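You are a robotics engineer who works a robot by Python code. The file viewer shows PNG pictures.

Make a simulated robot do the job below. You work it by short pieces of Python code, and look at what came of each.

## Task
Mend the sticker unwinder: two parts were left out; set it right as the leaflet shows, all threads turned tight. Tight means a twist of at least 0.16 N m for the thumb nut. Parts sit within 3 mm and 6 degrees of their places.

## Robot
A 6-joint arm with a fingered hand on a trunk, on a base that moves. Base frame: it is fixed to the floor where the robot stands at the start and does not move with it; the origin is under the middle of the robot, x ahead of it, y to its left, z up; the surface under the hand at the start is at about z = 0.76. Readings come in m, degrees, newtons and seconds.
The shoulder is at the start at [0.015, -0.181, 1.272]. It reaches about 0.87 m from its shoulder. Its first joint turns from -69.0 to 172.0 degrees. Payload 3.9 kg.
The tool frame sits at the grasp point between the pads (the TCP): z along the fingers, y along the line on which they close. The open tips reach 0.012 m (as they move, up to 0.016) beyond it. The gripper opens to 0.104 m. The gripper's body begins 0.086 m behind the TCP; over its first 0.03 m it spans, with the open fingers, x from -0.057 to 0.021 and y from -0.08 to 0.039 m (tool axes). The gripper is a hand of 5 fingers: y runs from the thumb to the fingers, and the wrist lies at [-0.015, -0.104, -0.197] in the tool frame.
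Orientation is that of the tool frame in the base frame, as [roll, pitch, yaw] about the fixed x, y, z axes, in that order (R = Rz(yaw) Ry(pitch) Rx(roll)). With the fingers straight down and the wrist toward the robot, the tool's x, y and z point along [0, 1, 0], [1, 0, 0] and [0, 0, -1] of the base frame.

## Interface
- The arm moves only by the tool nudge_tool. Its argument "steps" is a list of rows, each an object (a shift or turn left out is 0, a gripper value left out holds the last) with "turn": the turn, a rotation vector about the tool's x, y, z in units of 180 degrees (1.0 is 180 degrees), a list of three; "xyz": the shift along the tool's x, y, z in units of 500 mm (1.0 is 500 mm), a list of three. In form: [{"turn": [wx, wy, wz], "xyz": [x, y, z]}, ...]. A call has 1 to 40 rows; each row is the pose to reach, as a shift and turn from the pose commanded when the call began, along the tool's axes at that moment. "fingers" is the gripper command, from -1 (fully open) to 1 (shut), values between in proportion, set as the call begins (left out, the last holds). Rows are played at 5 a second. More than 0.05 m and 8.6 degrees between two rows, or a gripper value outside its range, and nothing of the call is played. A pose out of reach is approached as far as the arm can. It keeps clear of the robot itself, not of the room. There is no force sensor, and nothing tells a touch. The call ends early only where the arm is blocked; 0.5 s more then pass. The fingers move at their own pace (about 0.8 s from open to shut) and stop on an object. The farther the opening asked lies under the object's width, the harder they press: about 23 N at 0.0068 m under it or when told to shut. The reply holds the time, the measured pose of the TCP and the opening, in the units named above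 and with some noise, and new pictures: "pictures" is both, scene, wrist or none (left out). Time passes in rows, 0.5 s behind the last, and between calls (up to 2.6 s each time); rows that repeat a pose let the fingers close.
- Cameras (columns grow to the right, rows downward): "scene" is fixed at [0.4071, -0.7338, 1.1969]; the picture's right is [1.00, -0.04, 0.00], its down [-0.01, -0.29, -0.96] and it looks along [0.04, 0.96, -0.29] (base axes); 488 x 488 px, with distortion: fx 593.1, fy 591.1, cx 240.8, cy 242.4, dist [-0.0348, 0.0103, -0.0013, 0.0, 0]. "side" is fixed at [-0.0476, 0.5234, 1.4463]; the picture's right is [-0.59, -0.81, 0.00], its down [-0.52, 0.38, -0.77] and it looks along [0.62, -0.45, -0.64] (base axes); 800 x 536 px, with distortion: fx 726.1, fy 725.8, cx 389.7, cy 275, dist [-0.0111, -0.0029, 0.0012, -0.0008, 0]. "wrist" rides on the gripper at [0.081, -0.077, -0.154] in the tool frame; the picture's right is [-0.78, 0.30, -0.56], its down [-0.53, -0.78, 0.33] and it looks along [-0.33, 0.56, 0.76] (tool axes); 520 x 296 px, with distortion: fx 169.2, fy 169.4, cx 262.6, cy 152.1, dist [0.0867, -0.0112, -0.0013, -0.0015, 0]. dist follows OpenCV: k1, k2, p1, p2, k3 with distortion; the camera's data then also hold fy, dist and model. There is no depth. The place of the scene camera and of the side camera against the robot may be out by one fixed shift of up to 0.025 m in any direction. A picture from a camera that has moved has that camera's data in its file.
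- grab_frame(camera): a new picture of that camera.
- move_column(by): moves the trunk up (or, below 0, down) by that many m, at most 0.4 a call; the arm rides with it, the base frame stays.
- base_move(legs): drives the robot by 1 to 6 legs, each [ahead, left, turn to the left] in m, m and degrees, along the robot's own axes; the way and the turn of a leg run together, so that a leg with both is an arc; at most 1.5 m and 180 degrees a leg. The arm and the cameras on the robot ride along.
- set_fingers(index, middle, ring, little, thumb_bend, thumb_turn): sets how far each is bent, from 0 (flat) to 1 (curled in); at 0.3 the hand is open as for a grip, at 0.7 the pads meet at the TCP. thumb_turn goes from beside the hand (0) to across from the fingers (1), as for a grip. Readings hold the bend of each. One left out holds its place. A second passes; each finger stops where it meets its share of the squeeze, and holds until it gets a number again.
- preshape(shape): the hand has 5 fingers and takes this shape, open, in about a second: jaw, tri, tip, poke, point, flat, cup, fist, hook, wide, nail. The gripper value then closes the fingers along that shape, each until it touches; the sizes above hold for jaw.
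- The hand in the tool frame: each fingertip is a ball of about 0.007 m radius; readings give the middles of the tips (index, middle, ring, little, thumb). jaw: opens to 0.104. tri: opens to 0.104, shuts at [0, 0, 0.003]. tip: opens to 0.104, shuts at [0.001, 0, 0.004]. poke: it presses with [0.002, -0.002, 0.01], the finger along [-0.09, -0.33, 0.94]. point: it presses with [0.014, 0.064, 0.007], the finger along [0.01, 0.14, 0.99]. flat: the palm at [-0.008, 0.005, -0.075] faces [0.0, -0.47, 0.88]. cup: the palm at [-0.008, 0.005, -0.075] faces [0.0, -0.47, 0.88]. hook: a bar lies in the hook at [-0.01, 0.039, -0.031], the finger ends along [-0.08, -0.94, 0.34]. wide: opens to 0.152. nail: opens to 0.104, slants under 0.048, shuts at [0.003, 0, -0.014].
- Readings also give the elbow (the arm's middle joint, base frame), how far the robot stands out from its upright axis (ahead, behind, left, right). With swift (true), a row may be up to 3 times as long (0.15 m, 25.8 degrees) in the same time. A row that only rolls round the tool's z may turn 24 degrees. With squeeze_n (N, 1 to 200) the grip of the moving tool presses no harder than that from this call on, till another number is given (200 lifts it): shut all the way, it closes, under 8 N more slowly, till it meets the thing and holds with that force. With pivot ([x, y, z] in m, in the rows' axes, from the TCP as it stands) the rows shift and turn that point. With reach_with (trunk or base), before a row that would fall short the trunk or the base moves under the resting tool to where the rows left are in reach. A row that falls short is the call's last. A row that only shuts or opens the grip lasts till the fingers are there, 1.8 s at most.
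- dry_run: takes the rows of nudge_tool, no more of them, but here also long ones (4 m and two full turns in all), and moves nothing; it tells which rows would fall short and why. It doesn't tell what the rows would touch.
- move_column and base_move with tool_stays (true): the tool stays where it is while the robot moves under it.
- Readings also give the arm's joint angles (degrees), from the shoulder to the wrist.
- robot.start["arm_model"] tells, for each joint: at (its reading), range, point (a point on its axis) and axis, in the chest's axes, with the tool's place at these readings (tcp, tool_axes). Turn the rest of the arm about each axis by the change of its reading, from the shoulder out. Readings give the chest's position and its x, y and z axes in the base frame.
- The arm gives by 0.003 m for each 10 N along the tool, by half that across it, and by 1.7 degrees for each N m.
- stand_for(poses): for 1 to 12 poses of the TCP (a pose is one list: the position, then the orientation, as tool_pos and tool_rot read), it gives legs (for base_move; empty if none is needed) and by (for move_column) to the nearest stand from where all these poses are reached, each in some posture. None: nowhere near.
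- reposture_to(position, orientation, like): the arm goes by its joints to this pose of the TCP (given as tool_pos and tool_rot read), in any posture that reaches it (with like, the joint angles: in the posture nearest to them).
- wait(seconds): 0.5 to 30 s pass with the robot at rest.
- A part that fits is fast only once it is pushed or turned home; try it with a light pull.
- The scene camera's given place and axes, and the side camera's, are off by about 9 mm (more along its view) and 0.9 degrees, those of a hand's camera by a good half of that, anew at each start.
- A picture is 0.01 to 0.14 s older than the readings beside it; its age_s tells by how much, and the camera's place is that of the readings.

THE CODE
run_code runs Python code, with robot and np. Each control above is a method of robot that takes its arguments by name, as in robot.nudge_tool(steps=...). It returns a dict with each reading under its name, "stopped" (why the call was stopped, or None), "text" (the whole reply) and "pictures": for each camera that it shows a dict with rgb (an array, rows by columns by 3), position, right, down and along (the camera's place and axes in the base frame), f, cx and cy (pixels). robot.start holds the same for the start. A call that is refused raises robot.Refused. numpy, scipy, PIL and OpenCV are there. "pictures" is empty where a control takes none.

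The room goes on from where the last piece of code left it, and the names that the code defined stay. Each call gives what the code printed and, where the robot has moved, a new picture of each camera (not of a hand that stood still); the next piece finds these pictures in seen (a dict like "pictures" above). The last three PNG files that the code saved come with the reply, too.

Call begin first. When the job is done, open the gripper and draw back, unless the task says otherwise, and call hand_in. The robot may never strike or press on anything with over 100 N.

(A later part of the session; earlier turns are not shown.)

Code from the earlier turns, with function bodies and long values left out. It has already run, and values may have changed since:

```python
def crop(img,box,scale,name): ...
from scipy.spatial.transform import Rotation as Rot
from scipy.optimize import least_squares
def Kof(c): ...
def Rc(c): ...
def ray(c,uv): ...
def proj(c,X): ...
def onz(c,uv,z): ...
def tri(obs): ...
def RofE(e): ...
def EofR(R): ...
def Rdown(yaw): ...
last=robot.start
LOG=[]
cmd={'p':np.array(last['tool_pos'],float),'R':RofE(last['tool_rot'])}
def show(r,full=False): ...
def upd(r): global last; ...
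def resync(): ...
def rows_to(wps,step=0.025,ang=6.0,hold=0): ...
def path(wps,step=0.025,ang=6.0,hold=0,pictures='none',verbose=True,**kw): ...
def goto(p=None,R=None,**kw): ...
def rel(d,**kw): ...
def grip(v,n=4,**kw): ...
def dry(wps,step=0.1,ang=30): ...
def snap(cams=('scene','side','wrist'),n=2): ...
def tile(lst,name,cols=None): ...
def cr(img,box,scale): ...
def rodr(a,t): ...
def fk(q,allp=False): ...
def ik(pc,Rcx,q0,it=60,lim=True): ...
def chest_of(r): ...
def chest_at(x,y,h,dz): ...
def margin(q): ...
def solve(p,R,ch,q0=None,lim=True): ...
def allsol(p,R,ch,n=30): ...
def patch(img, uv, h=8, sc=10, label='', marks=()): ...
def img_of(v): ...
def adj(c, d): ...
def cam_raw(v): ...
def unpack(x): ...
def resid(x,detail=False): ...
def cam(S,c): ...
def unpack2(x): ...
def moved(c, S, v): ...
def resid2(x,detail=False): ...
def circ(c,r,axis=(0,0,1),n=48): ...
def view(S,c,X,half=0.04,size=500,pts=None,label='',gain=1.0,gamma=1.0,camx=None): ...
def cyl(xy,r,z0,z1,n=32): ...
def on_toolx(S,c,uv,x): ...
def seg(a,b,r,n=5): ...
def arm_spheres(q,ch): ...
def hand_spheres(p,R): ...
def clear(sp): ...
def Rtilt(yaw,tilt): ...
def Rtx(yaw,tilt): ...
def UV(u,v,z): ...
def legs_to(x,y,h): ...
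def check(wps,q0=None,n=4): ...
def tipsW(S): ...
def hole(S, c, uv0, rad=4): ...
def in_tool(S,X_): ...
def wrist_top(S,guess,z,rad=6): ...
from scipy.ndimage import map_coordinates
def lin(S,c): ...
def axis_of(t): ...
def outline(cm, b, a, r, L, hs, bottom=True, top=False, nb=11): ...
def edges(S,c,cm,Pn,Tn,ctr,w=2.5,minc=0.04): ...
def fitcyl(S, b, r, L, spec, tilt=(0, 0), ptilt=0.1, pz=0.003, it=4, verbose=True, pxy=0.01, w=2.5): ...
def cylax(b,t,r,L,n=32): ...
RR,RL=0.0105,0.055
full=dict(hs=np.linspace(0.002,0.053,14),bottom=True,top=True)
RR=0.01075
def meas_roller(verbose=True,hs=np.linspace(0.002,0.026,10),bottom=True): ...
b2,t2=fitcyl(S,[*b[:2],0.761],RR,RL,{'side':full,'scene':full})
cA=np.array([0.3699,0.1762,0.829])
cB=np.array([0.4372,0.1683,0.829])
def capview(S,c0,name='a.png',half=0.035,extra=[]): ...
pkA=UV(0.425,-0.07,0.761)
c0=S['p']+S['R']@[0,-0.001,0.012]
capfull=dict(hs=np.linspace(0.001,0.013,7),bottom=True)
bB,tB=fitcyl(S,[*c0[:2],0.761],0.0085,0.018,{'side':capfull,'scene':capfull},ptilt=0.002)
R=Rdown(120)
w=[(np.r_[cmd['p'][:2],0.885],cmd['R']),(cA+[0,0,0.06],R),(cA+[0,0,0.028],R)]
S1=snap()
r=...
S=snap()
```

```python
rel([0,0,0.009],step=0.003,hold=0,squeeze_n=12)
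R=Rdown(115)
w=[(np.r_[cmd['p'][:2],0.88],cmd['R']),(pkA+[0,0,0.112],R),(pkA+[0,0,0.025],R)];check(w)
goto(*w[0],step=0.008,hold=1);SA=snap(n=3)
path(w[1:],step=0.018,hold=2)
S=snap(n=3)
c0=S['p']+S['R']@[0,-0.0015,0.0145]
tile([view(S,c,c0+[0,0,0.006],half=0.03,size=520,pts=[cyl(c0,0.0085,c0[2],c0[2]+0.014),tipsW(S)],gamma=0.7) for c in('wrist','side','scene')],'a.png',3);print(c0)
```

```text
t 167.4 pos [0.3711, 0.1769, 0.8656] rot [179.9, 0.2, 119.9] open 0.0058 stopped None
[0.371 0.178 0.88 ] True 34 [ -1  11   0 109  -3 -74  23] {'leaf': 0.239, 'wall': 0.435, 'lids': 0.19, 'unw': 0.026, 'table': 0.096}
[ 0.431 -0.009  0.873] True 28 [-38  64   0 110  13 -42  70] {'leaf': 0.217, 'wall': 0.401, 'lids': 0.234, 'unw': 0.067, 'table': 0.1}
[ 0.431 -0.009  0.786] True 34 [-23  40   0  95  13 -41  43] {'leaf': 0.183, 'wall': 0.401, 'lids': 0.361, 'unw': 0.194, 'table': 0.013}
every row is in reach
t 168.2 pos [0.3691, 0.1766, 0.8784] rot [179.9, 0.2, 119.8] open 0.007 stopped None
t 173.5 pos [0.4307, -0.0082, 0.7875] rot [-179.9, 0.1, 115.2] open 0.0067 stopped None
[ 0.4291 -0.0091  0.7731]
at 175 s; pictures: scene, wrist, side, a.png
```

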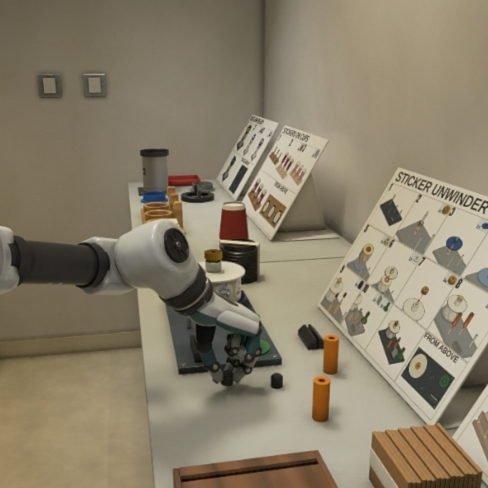

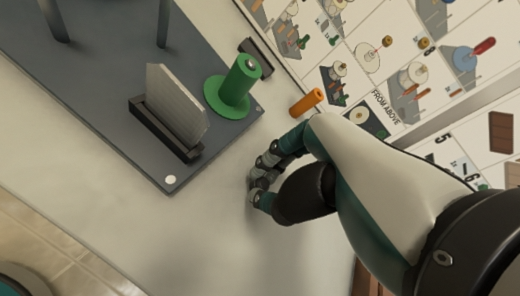

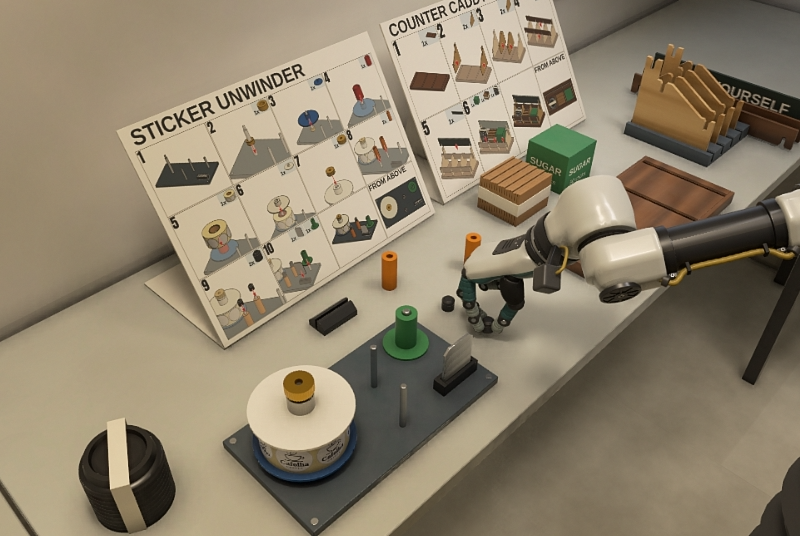

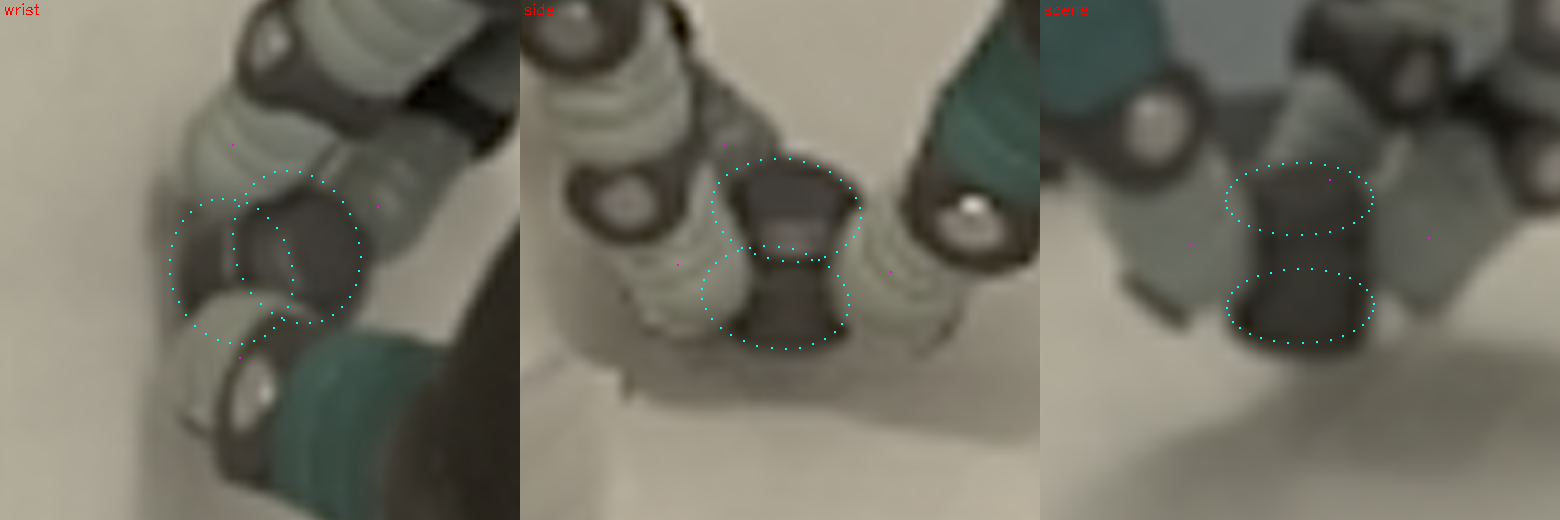

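```python
rel([0,0,-0.012],step=0.003,hold=2)
r=grip(0.75,n=4,squeeze_n=6)
r=grip(0.42,n=4)
rel([0,0,0.04],step=0.008,hold=1)
S=snap(n=3)
bA,tA=fitcyl(S,[*c0[:2],0.761],0.0085,0.018,{'side':capfull,'scene':capfull},ptilt=0.002)
capview(S,bA)
w=[(np.r_[cmd['p'][:2],0.86],cmd['R']),(np.r_[b2[:2],0.86],Rdown(105))];check(w)
path(w,step=0.02,hold=1,fingers=0.25)
SP=snap(n=6)
tile([view(SP,c,np.r_[p[:2],0.81],half=0.045,size=700,pts=[cyl(p,0.004,0.7715,0.839,16)],gamma=0.7) for p in(cA,cB) for c in('side','scene')],'b.png',2)
```

```text
t 176.3 pos [0.4306, -0.0085, 0.7757] rot [180.0, 0.0, 115.2] open 0.0054 stopped None
t 178.9 pos [0.4302, -0.0082, 0.7732] rot [-179.9, 0.1, 115.2] open 0.0152 stopped None
t 180.4 pos [0.4301, -0.0083, 0.7731] rot [-179.9, 0.1, 115.2] open 0.0307 stopped None
t 181.8 pos [0.4301, -0.0087, 0.8129] rot [-179.9, 0.1, 115.2] open 0.0307 stopped None
fit b [ 0.4316 -0.009   0.7604] tilt deg [0.   0.01] dr mm [ 0.2  -0.16] {'side': (25, 0.1), 'scene': (25, 0.13)}
[ 0.431 -0.009  0.86 ] True 33 [-33  58   0 108  14 -44  62] {'leaf': 0.196, 'wall': 0.401, 'lids': 0.362, 'unw': 0.196, 'table': 0.052}
[0.586 0.035 0.86 ] True 42 [ 11  39   0  73  20 -54  30] {'leaf': 0.071, 'wall': 0.241, 'lids': 0.314, 'unw': 0.191, 'table': 0.087}
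every row is in reach
t 186.9 pos [0.5852, 0.0356, 0.8596] rot [-180.0, -0.3, 105.1] open 0.0362 stopped None
at 190 s; pictures: scene, wrist, side, a.png, b.png
```

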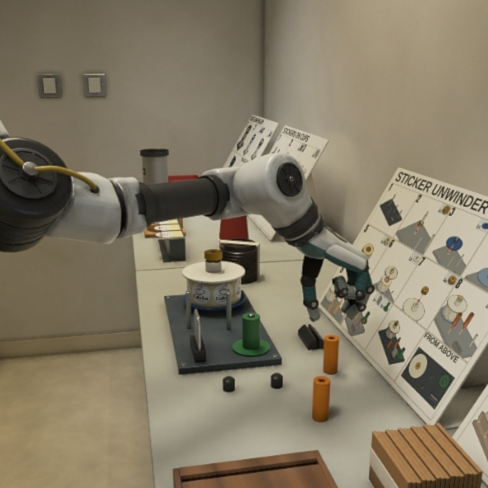

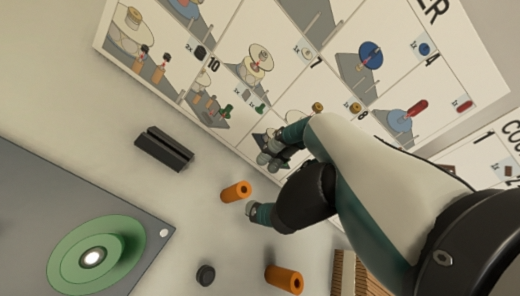

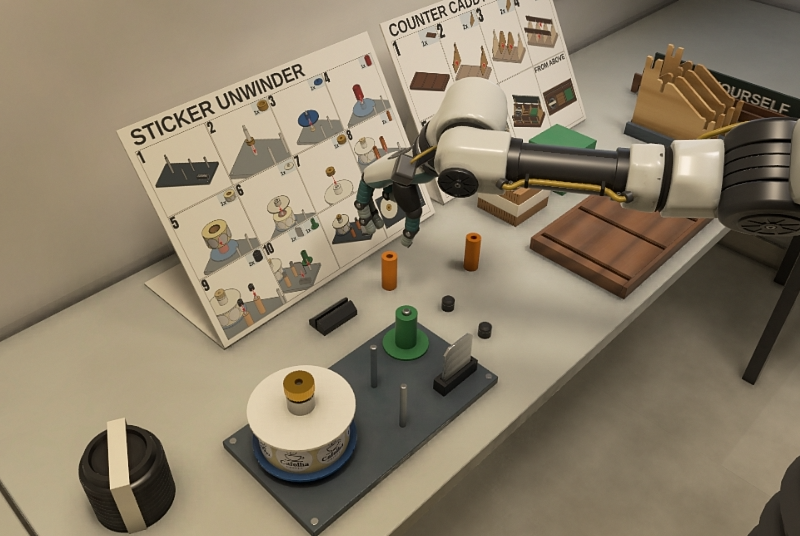

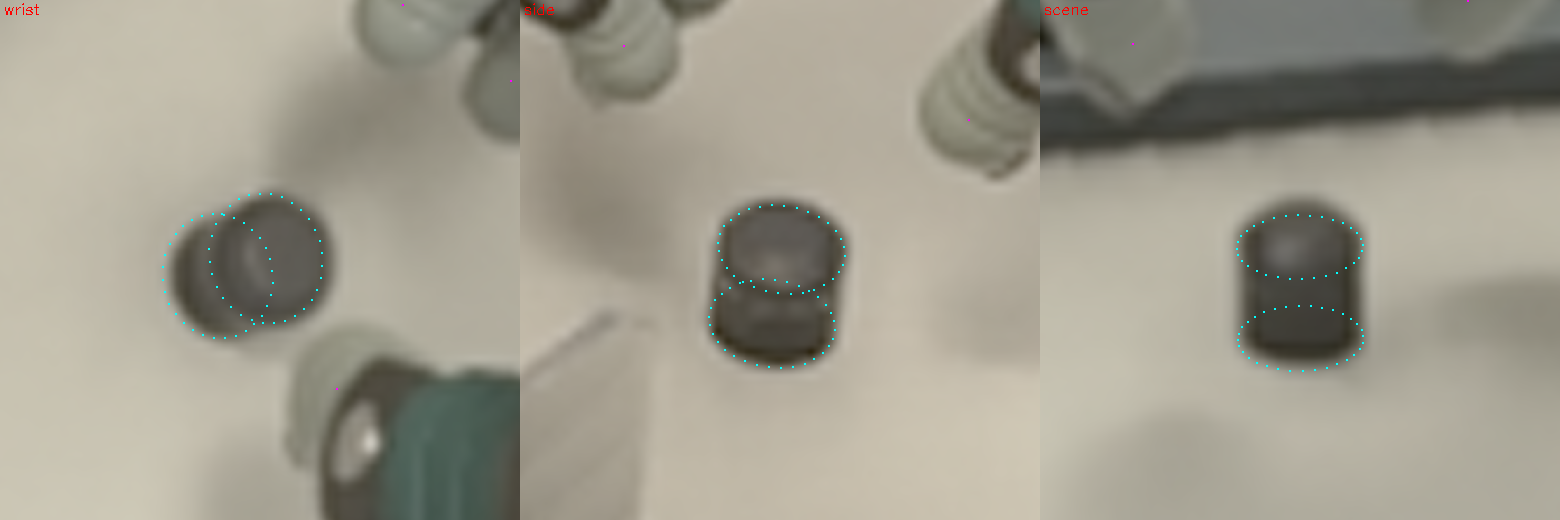

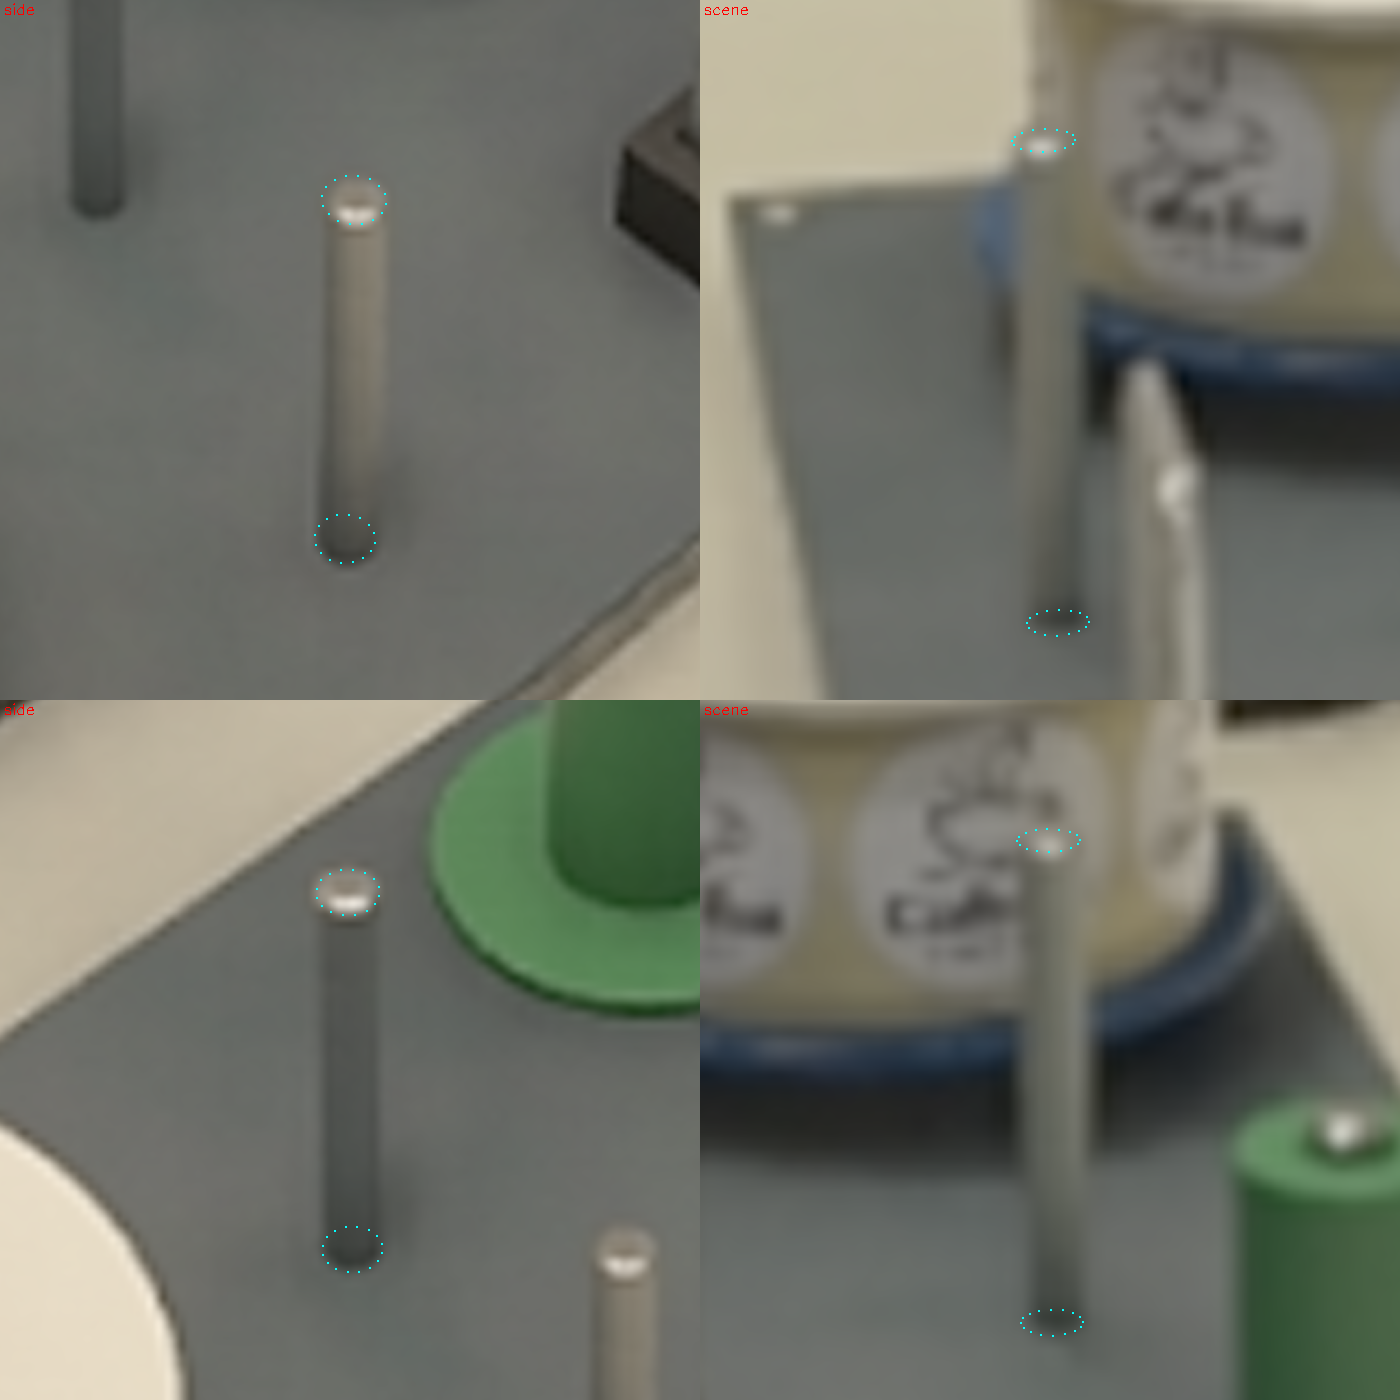

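```python
pinspec=dict(hs=np.linspace(0.01,0.063,20),bottom=False)
for p in(cA,cB):
    fitcyl(SP,[*p[:2],0.7715],0.004,0.068,{'side':pinspec,'scene':pinspec},ptilt=0.001,pz=0.0003,w=2.0)
b2,t2=fitcyl(SP,[*b2[:2],0.761],RR,RL,{'side':full,'scene':full})
def over(b,z,yaw,yoff=-0.001): R=Rdown(yaw);return np.r_[b[:2],z]-R@[0,yoff,0],R
goto(*over(b2,0.822,105),step=0.01,hold=2)
S=snap()
pt,u=wrist_top(S,b2+[0,0,0.055],0.816);print('wrist',in_tool(S,pt),'fixed',in_tool(S,b2+[0,0,0.055]))
tile([view(S,c,b2+[0,0,0.045],half=0.04,size=520,pts=[cylax(b2,(0,0),RR,RL),tipsW(S)],gamma=0.7) for c in('wrist','side','scene')],'a.png',3)
```

```text
fit b [0.3699 0.1758 0.7715] tilt deg [-0.  0.] dr mm [ 0.08 -0.15] {'side': (20, 0.16), 'scene': (30, 0.2)}
fit b [0.4382 0.1677 0.7715] tilt deg [ 0.01 -0.  ] dr mm [-0.19  0.13] {'side': (40, 0.26), 'scene': (30, 0.18)}
fit b [0.5864 0.0349 0.7606] tilt deg [-0.32  0.25] dr mm [ 0.17 -0.05] {'side': (50, 0.11), 'scene': (50, 0.25)}
t 191.3 pos [0.5882, 0.0341, 0.8224] rot [-180.0, -0.3, 105.1] open 0.0362 stopped None
wrist [ 0.0011 -0.0028  0.0063] fixed [ 0.0012 -0.0013  0.0067]
at 192 s; pictures: scene, wrist, side, a.png
```

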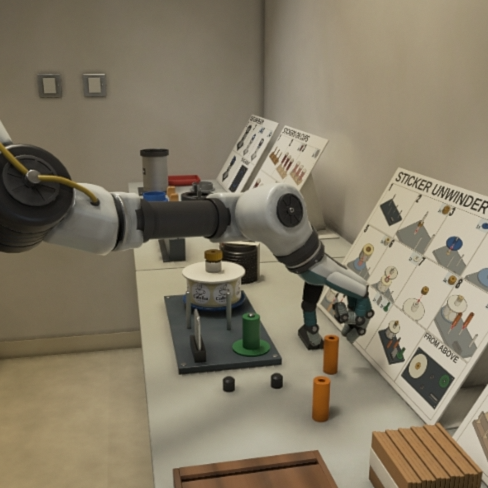

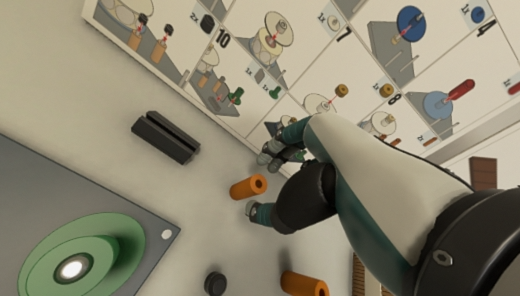

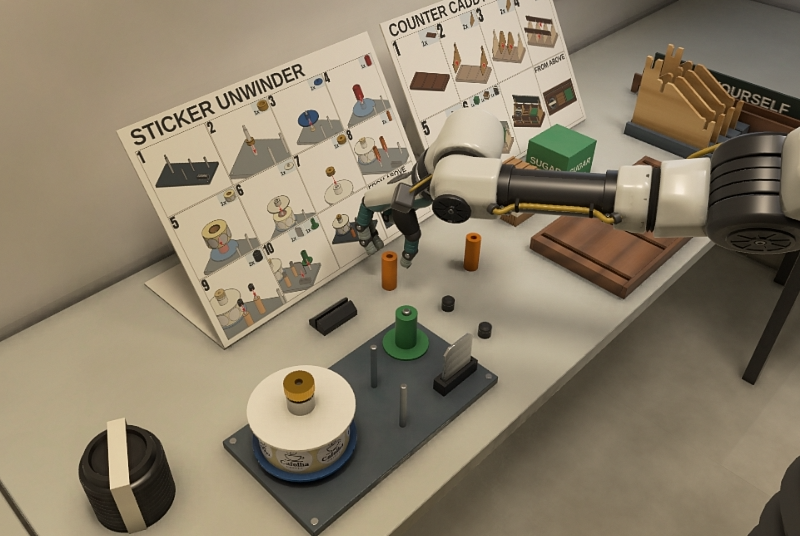

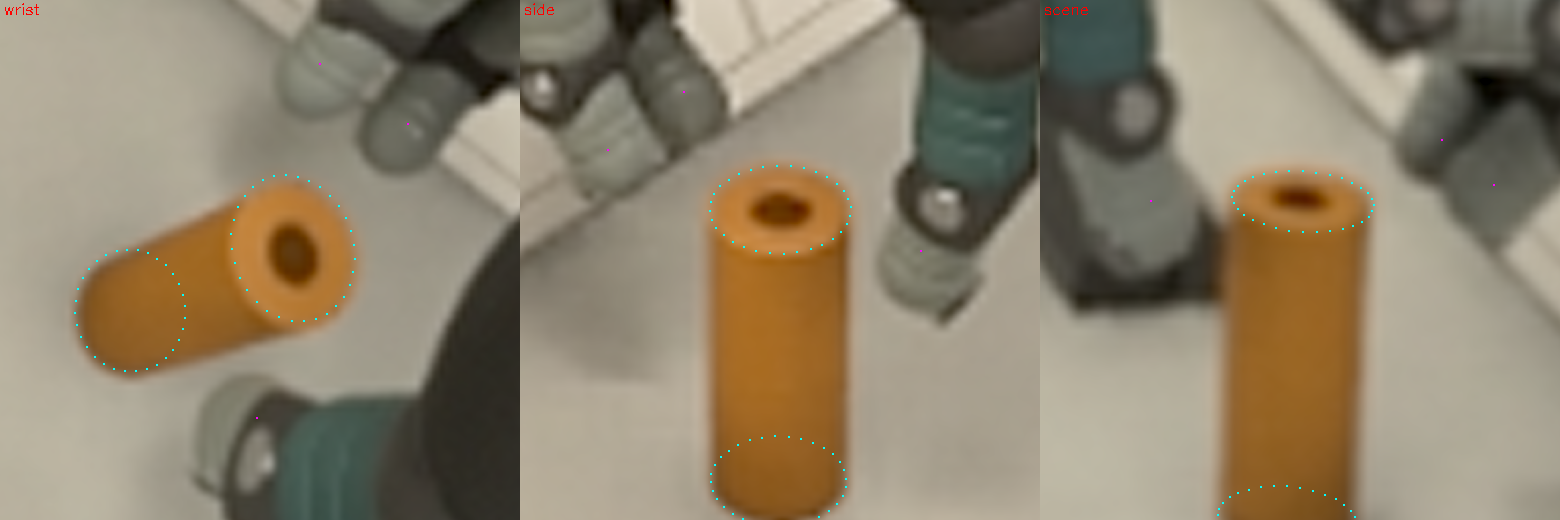

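```python
pA=np.array([0.3699,0.1760,0.8395]);pB=np.array([0.4378,0.1679,0.8395])
goto(cmd['p']+cmd['R']@[0.001,-0.0008,0.0135],step=0.005,hold=2)
r=grip(1.0,n=8,squeeze_n=7)
r=grip(1.0,n=3,squeeze_n=12);show(r,True)
rel([0,0,0.02],step=0.006,hold=1)
held=np.array([0,-0.0015,0.048])
S,b,t=meas_roller();held=in_tool(S,b);print(held)
R=Rdown(120)
w=[(np.r_[cmd['p'][:2],0.905],cmd['R']),(pB+[0,0,0.02]-R@held,R),(pB+[0,0,0.012]-R@held,R)];check(w)
path(w,step=0.015,hold=2)
S,b,t=meas_roller();print(in_tool(S,b),(b-pB)*1000)
def rolview(S,b,t,p,name='a.png',half=0.045,dz=0.015):
    tile([view(S,c,b+[0,0,dz],half=half,size=520,pts=[cylax(b,t,RR,RL),cyl(p,0.004,0.80,p[2],16)],gamma=0.7) for c in('wrist','side','scene')],name,3)
rolview(S,b,t,pB)
```

```text
t 193.3 pos [0.5869, 0.0346, 0.8088] rot [-180.0, -0.2, 105.1] open 0.0362 stopped None
t 195.7 pos [0.5869, 0.0346, 0.809] rot [-180.0, -0.2, 105.1] open 0.0121 stopped None
t 196.5 pos [0.5868, 0.035, 0.8089] rot [-180.0, -0.3, 105.1] open 0.0113 stopped None
t 196.5 pos [0.5868, 0.035, 0.8089] rot [-180.0, -0.3, 105.1] open 0.0113 stopped None
  tips [[0.009, 0.0145, 0.0035], [-0.0088, 0.0125, 0.0036], [-0.0254, -0.0038, -0.0643], [-0.0368, -0.0056, -0.0705], [-0.0007, -0.015, 0.0025]] 
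  bend [0.64, 0.65, 1.0, 1.0, 0.66, 1.0] joints [13.7, 34.4, 0.0, 63.0, 17.9, -46.6, 26.8] elbow [0.1977, -0.1119, 1.0643]
t 197.8 pos [0.5855, 0.0352, 0.8289] rot [-180.0, -0.3, 105.1] open 0.0114 stopped None
fit b [0.5856 0.0353 0.7815] tilt deg [0.18 1.44] dr mm [0.1  0.04] {'side': (30, 0.07), 'scene': (31, 0.11)}
[-0.     -0.0001  0.0473]
[0.586 0.036 0.905] True 55 [ 10  43   0  80  23 -60  33] {'leaf': 0.065, 'wall': 0.241, 'lids': 0.307, 'unw': 0.181, 'table': 0.075}
[0.438 0.168 0.907] True 41 [  6  22   0 103   8 -74  24] {'leaf': 0.119, 'wall': 0.273, 'lids': 0.201, 'unw': 0.063, 'table': 0.132}
[0.438 0.168 0.899] True 41 [  6  21   0 102   7 -73  24] {'leaf': 0.197, 'wall': 0.37, 'lids': 0.198, 'unw': 0.057, 'table': 0.126}
every row is in reach
t 203.4 pos [0.4384, 0.1666, 0.8985] rot [179.8, 0.0, 120.1] open 0.0115 stopped None
fit b [0.4383 0.1671 0.8518] tilt deg [-1.41  0.99] dr mm [ 0.1  -0.28] {'side': (31, 0.12), 'scene': (31, 0.27)}
[0.0003 0.0001 0.047 ] [ 0.5284 -0.8141 12.3461]
at 204 s; pictures: scene, wrist, side, a.png
```

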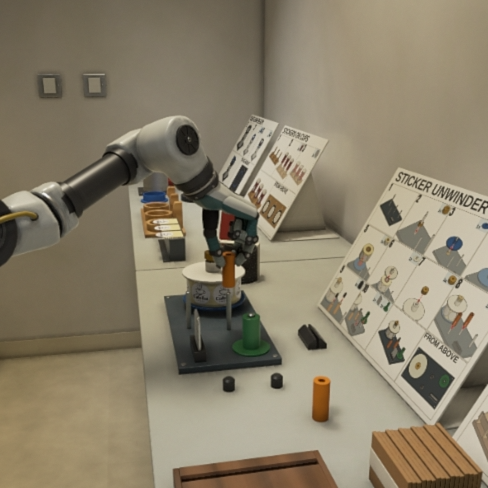

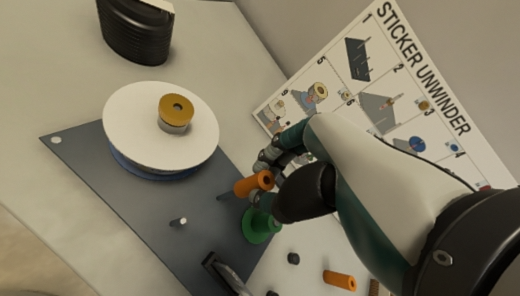

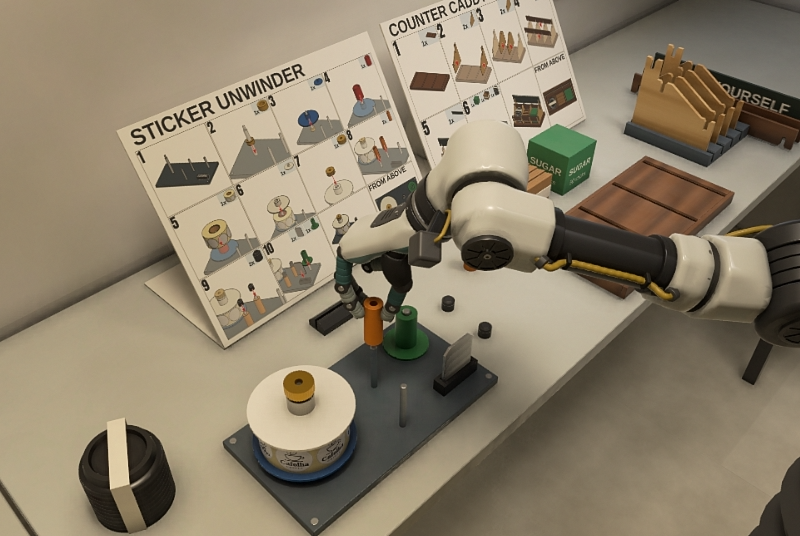

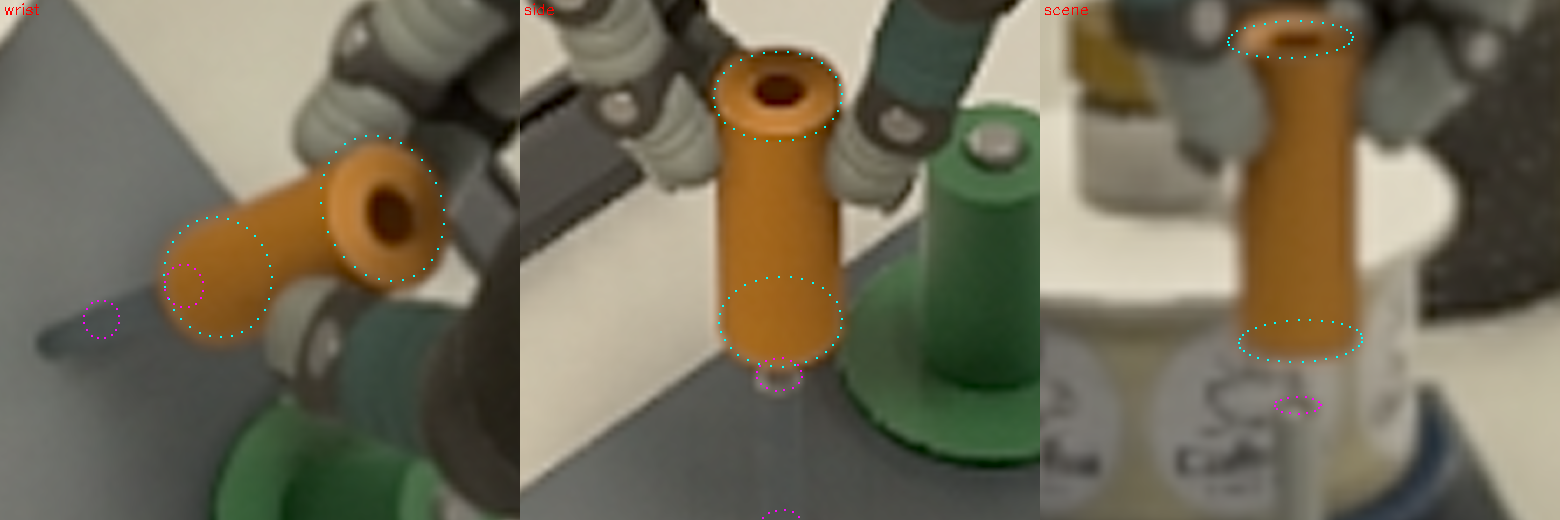

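```python
def meas_roller2(n=2,hs=np.linspace(0.002,0.028,11),bottom=True,guess=None):
    global held
    S=snap(n=n);sp=dict(hs=hs,bottom=bottom);spec={'side':sp,'scene':sp}
    b,t=fitcyl(S,S['p']+S['R']@held if guess is None else guess,RR,RL,spec,verbose=False)
    tp=b+axis_of(t)*RL
    obs=[(cam(S,c),hole(S,c,proj(cam(S,c),tp),rad)) for c,rad in(('side',5.5),('scene',3.0))]
    tp,e=tri(obs)
    tw=onz(cam(S,'wrist'),hole(S,'wrist',proj(cam(S,'wrist'),tp),6),tp[2])
    t2=(tp-b)[:2]/RL
    b,t=fitcyl(S,b,RR,RL,spec,tilt=t2,ptilt=0.003,verbose=False)
    print('bottom',b,'tilt',np.degrees(t).round(2),'top',tp,e,'len',round(tp[2]-b[2],4),'wrist top - top',((tw-tp)*1000).round(1),'in tool',(in_tool(S,b)*1000).round(1))
    held=in_tool(S,b)
    return S,b,t
def align_move(b,t,target,gain_t=1.0,**kw):
    # turn the tool about b so that the axis becomes plumb, and shift b to target
    a=axis_of(t);rv=np.cross(a,[0,0,1.])*gain_t;dR=Rot.from_rotvec(rv).as_matrix()
    p_true=np.array(last['tool_pos'])
    dp=(target+dR@(p_true-b))-p_true
    return goto(cmd['p']+dp,dR@cmd['R'],**kw)
S,b,t=meas_roller2()
align_move(b,t,pB+[0,0,0.004],step=0.003,hold=3)
S,b,t=meas_roller2();print('off',(b-pB)*1000)
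rolview(S,b,t,pB)
```

```text
bottom [0.4377 0.1683 0.8521] tilt [ 0.77 -1.5 ] top [0.439  0.1656 0.9069] [0.0006, 0.0006] len 0.0548 wrist top - top [-0.4 -0.2  0. ] in tool [ 1.6  0.1 46.8]
t 206.8 pos [0.437, 0.1676, 0.8902] rot [179.9, 1.7, 120.2] open 0.0099 stopped None
bottom [0.4387 0.1685 0.8426] tilt [-1.63  0.87] top [0.4375 0.1692 0.8995] [0.0013, 0.0013] len 0.0568 wrist top - top [-0.5 -0.5  0. ] in tool [ 1.4  1.8 47.5]
off [0.8606 0.6012 3.149 ]
at 208 s; pictures: scene, wrist, side, a.png
```

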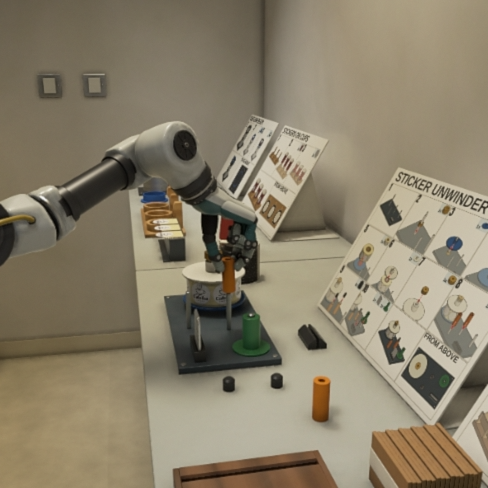

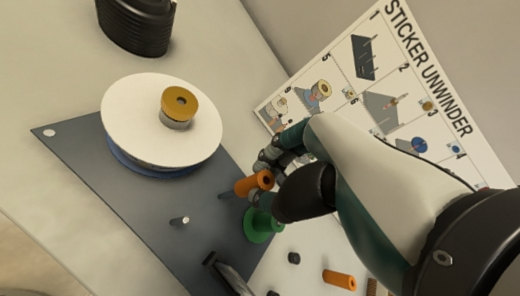

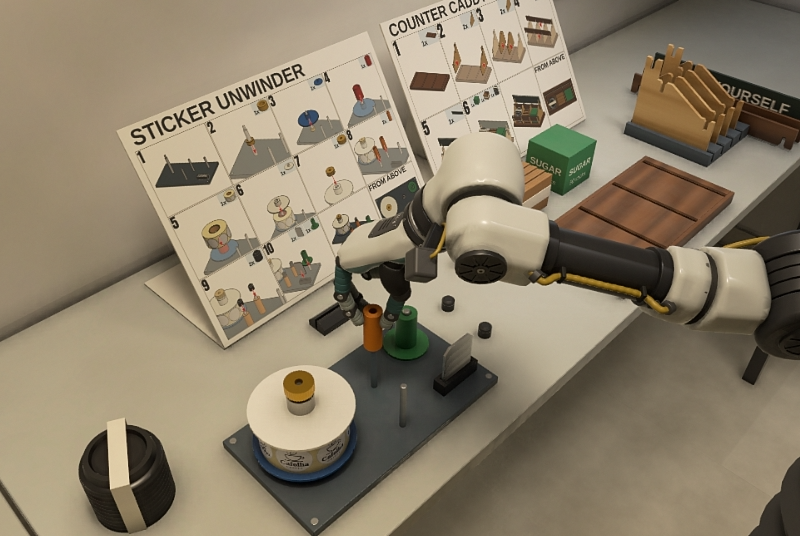

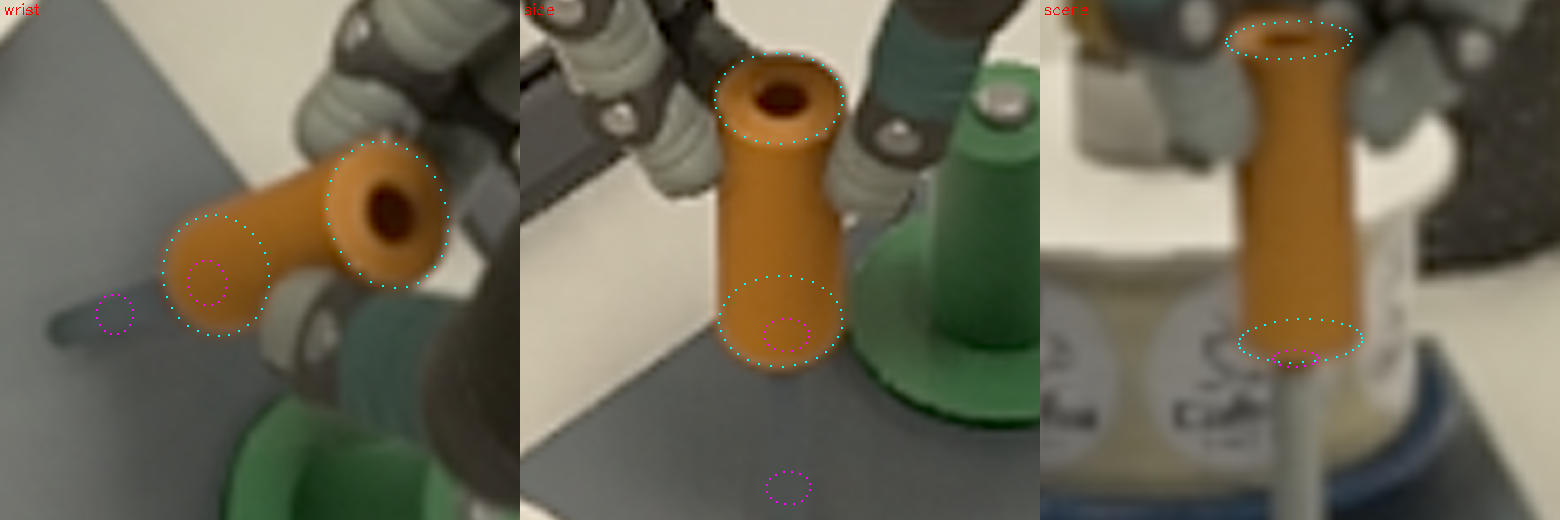

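```python
def fitroller(S,b,tilt=(0,0),bottom=True,hs=np.linspace(0.002,0.028,11),it=3,verbose=True,holes=(('side',5.5,0.15),('wrist',6,0.15))):
    spec={'side':dict(hs=hs,bottom=bottom),'scene':dict(hs=hs,bottom=bottom),'wrist':dict(hs=np.linspace(0.002,0.012,4),bottom=bottom)}
    cs=list(spec);base={c:cam(S,c) for c in cs}
    x=np.r_[b,tilt,np.zeros(3),np.zeros(3)].astype(float);x0=x.copy()
    def cms(x):
        o=dict(base);o['wrist']=dict(base['wrist'],position=base['wrist']['position']+x[8:11]);return o
    for k in range(it):
        C=cms(x);M={};a=axis_of(x[3:5])
        for j,c in enumerate(cs):
            Pn,Tn=outline(C[c],x[:3],a,RR+x[5+j],RL,**spec[c])
            ctr=x[:3]+np.clip((Pn-x[:3])@a,0.002,RL-0.002)[:,None]*a
            e,n,wt=edges(S,c,C[c],Pn,Tn,ctr,w=3.5 if k==0 else 2.5)
            # keep only edges whose inner side is orange
            xy=e-2.0*n;img=lin(S,c);col=np.stack([map_coordinates(img[...,q],[xy[:,1],xy[:,0]],order=1) for q in range(3)],-1)
            xo=e+2.0*n;co=np.stack([map_coordinates(img[...,q],[xo[:,1],xo[:,0]],order=1) for q in range(3)],-1)
            wt=wt*(col[:,0]>2.2*col[:,2])
            if c=='wrist': wt=wt*(np.linalg.norm(e-proj(C[c],S['p']+x[8:11]+S['R']@S['tips'][4]),axis=1)>9.5)
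            M[c]=(e,n,wt)
        H={c:(hole(S,c,proj(C[c],x[:3]+a*RL),rad),sg) for c,rad,sg in holes}
        def f(x,parts=False):
            C=cms(x);a=axis_of(x[3:5]);o={}
            for j,c in enumerate(cs):
                Pn,_=outline(C[c],x[:3],a,RR+x[5+j],RL,**spec[c]);e,n,wt=M[c]
                o[c]=((proj(C[c],Pn)-e)*n).sum(1)*wt/0.35
            for c,(u,sg) in H.items():o['h'+c]=(proj(C[c],x[:3]+a*RL)-u)/sg
            if parts:return o
            return np.r_[np.concatenate(list(o.values())),(x[:3]-x0[:3])/0.01,x[3:5]/0.2,x[5:8]/0.0004,x[8:11]/0.001]
        x=least_squares(f,x,loss='soft_l1',x_scale=np.r_[[1e-3]*3,[1e-2]*2,[1e-3]*6]).x
    o=f(x,True)
    if verbose:print('b',x[:3],'tilt',np.degrees(x[3:5]).round(2),'dr',(x[5:8]*1e3).round(2),'wrist shift',(x[8:11]*1e3).round(1),{c:round(float(np.sqrt(np.mean(v**2))),2) for c,v in o.items()})
    return x[:3],x[3:5]
for Sx in LOG[-3:]: fitroller(Sx,Sx['p']+Sx['R']@held)
def meas_roller3(n=2,**kw):
    global held
    S=snap(n=n);b,t=fitroller(S,S['p']+S['R']@held,**kw);held=in_tool(S,b);print('   in tool',(held*1e3).round(1),'lag',((S['p']-cmd['p'])*1e3).round(1));return S,b,t
S,b,t=meas_roller3();print('off',(b-pB)*1000)
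```

```text
b [0.4377 0.1677 0.8524] tilt [ 1.24 -1.5 ] dr [ 0.08 -0.31 -0.  ] wrist shift [0.6 0.9 0.2] {'side': 0.5, 'scene': 0.83, 'wrist': 0.15, 'hside': 0.95, 'hwrist': 0.09}
b [0.4376 0.1683 0.8525] tilt [ 1.39 -2.14] dr [ 0.1  -0.31  0.04] wrist shift [0.6 0.8 0.2] {'side': 0.38, 'scene': 0.86, 'wrist': 0.24, 'hside': 1.07, 'hwrist': 0.13}
b [0.4387 0.1688 0.8429] tilt [-1.26 -0.44] dr [ 0.19 -0.23  0.12] wrist shift [-0.6 -0.1 -0.3] {'side': 0.59, 'scene': 0.69, 'wrist': 0.15, 'hside': 0.33, 'hwrist': 0.03}
b [0.4383 0.1687 0.8429] tilt [-0.7  -0.81] dr [ 0.12 -0.25  0.12] wrist shift [-0.6 -0.1 -0.5] {'side': 0.53, 'scene': 0.73, 'wrist': 0.15, 'hside': 0.33, 'hwrist': 0.09}
   in tool [ 1.8  1.6 47.3] lag [-0.3 -1.3 -0.1]
off [0.4502 0.8411 3.4077]
at 209 s; pictures: scene, wrist, side
```

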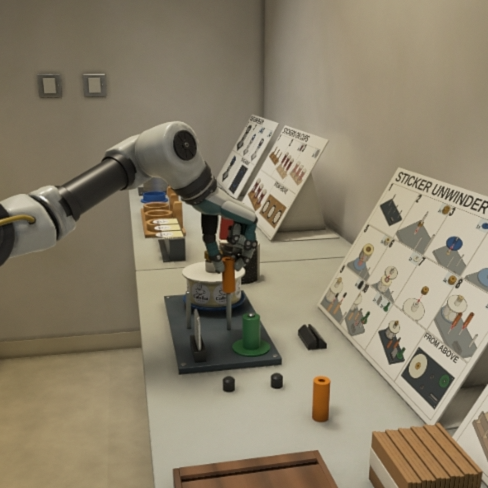

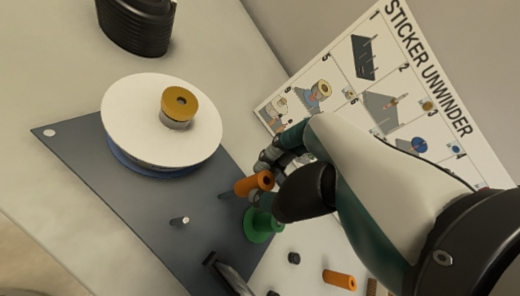

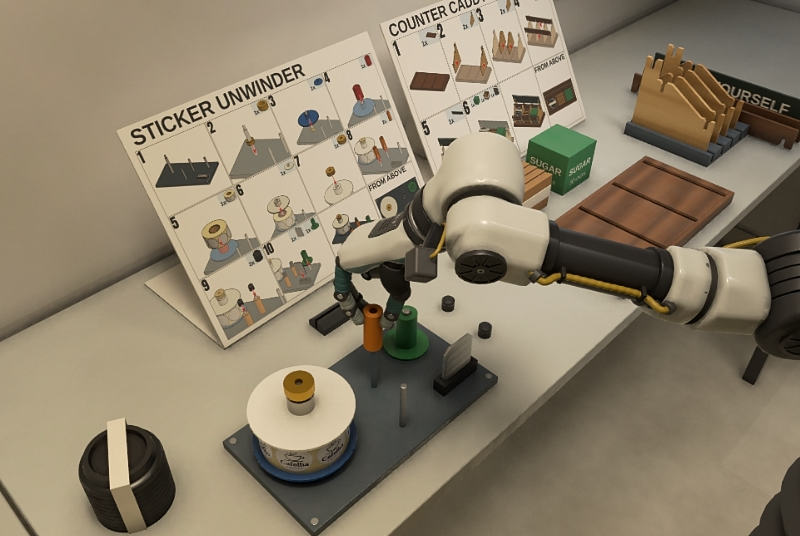

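```python
rel([-0.0005,-0.0008,-0.0015],step=0.002,hold=2)
S,b,t=meas_roller3(n=1);print('off',(b-pB)*1000)
if np.linalg.norm((b-pB)[:2])<0.001:
    rel([-(b-pB)[0]*0.7,-(b-pB)[1]*0.7,-0.007],step=0.0015,hold=1)
    S,b,t=meas_roller3(n=1);print('off',(b-pB)*1000)
rolview(S,b,t,pB)
```

```text
t 209.7 pos [0.4373, 0.168, 0.8887] rot [179.9, 1.7, 120.2] open 0.0119 stopped None
b [0.4372 0.168  0.8417] tilt [-0.1  -1.03] dr [ 0.12 -0.19  0.03] wrist shift [-0.4  1.   0.2] {'side': 0.69, 'scene': 0.8, 'wrist': 0.26, 'hside': 1.68, 'hwrist': 0.33}
   in tool [ 1.4  0.  46.9] lag [ 0.2 -0.2 -0.2]
off [-0.6087  0.0668  2.158 ]
t 211.7 pos [0.4375, 0.1677, 0.8807] rot [179.9, 1.7, 120.2] open 0.0113 stopped None
b [0.4377 0.168  0.8343] tilt [ 0.38 -0.72] dr [ 0.11 -0.2   0.12] wrist shift [-1.2  1.7 -0.7] {'side': 0.51, 'scene': 0.5, 'wrist': 0.23, 'hside': 0.47, 'hwrist': 0.21}
   in tool [ 1.4  0.3 46.4] lag [ 0.1 -0.2 -1.1]
off [-0.0748  0.1418 -5.196 ]
at 212 s; pictures: scene, wrist, side, a.png
```

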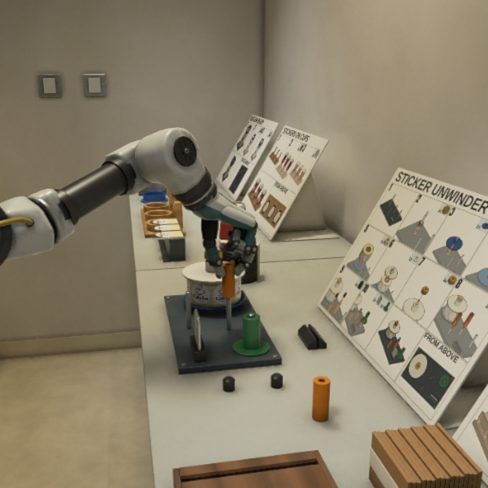

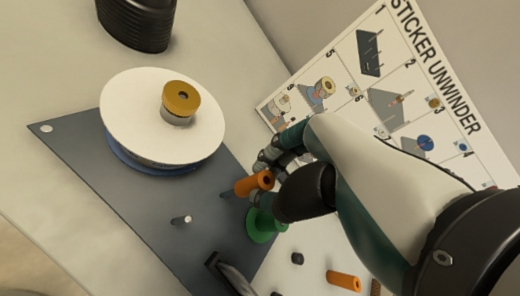

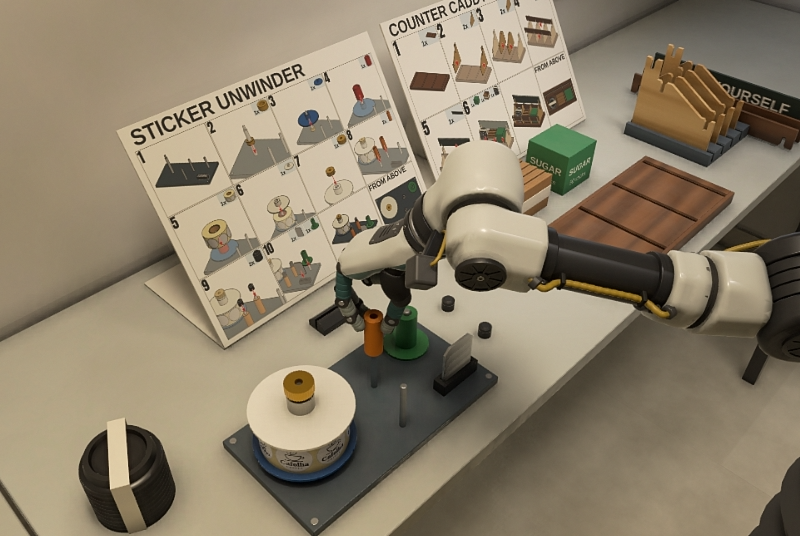

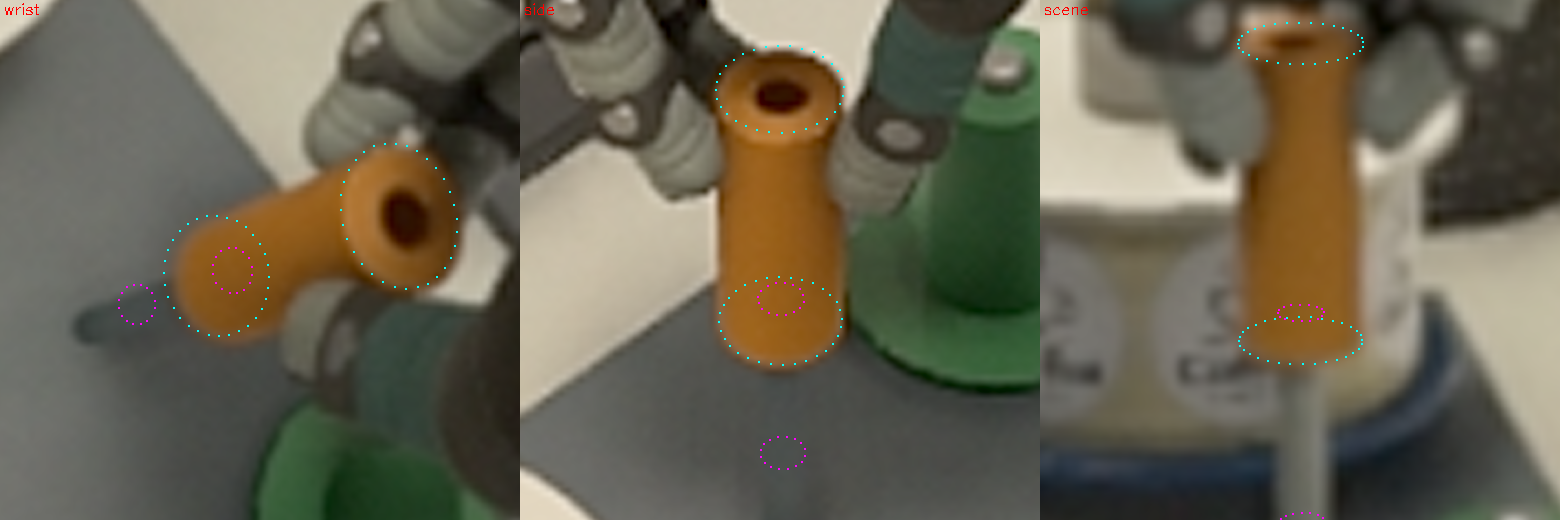

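```python
rel([0,0,-0.028],step=0.003,hold=1,squeeze_n=8)
S,b,t=meas_roller3(n=1);print('off',(b-pB)*1000)
if held[2]>0.044:
    rel([0,0,-(b[2]-0.7725)],step=0.003,hold=2)
    S,b,t=meas_roller3(n=1,holes=());print('off',(b-pB)*1000)
rolview(S,b,t,pB,dz=0.03)
```

```text
t 214.6 pos [0.4371, 0.1678, 0.8535] rot [179.9, 1.7, 120.2] open 0.011 stopped None
b [0.438  0.1679 0.806 ] tilt [-0.22 -0.97] dr [0.07 0.15 0.18] wrist shift [-0.6  0.3 -0.4] {'side': 0.33, 'scene': 0.64, 'wrist': 0.18, 'hside': 0.16, 'hwrist': 0.15}
   in tool [ 1.1  0.7 47.6] lag [-0.2 -0.2 -0.2]
off [  0.1685   0.0461 -33.4731]
t 218.1 pos [0.4368, 0.1672, 0.8201] rot [-180.0, 1.7, 120.2] open 0.0113 stopped None
b [0.4373 0.168  0.7726] tilt [0.95 0.24] dr [-0.11 -0.34  0.08] wrist shift [0.4 1.3 0. ] {'side': 0.35, 'scene': 0.3, 'wrist': 0.14}
   in tool [ 1.8  0.8 47.6] lag [-0.5 -0.8 -0.1]
off [ -0.4885   0.0959 -66.9117]
at 219 s; pictures: scene, wrist, side, a.png
```

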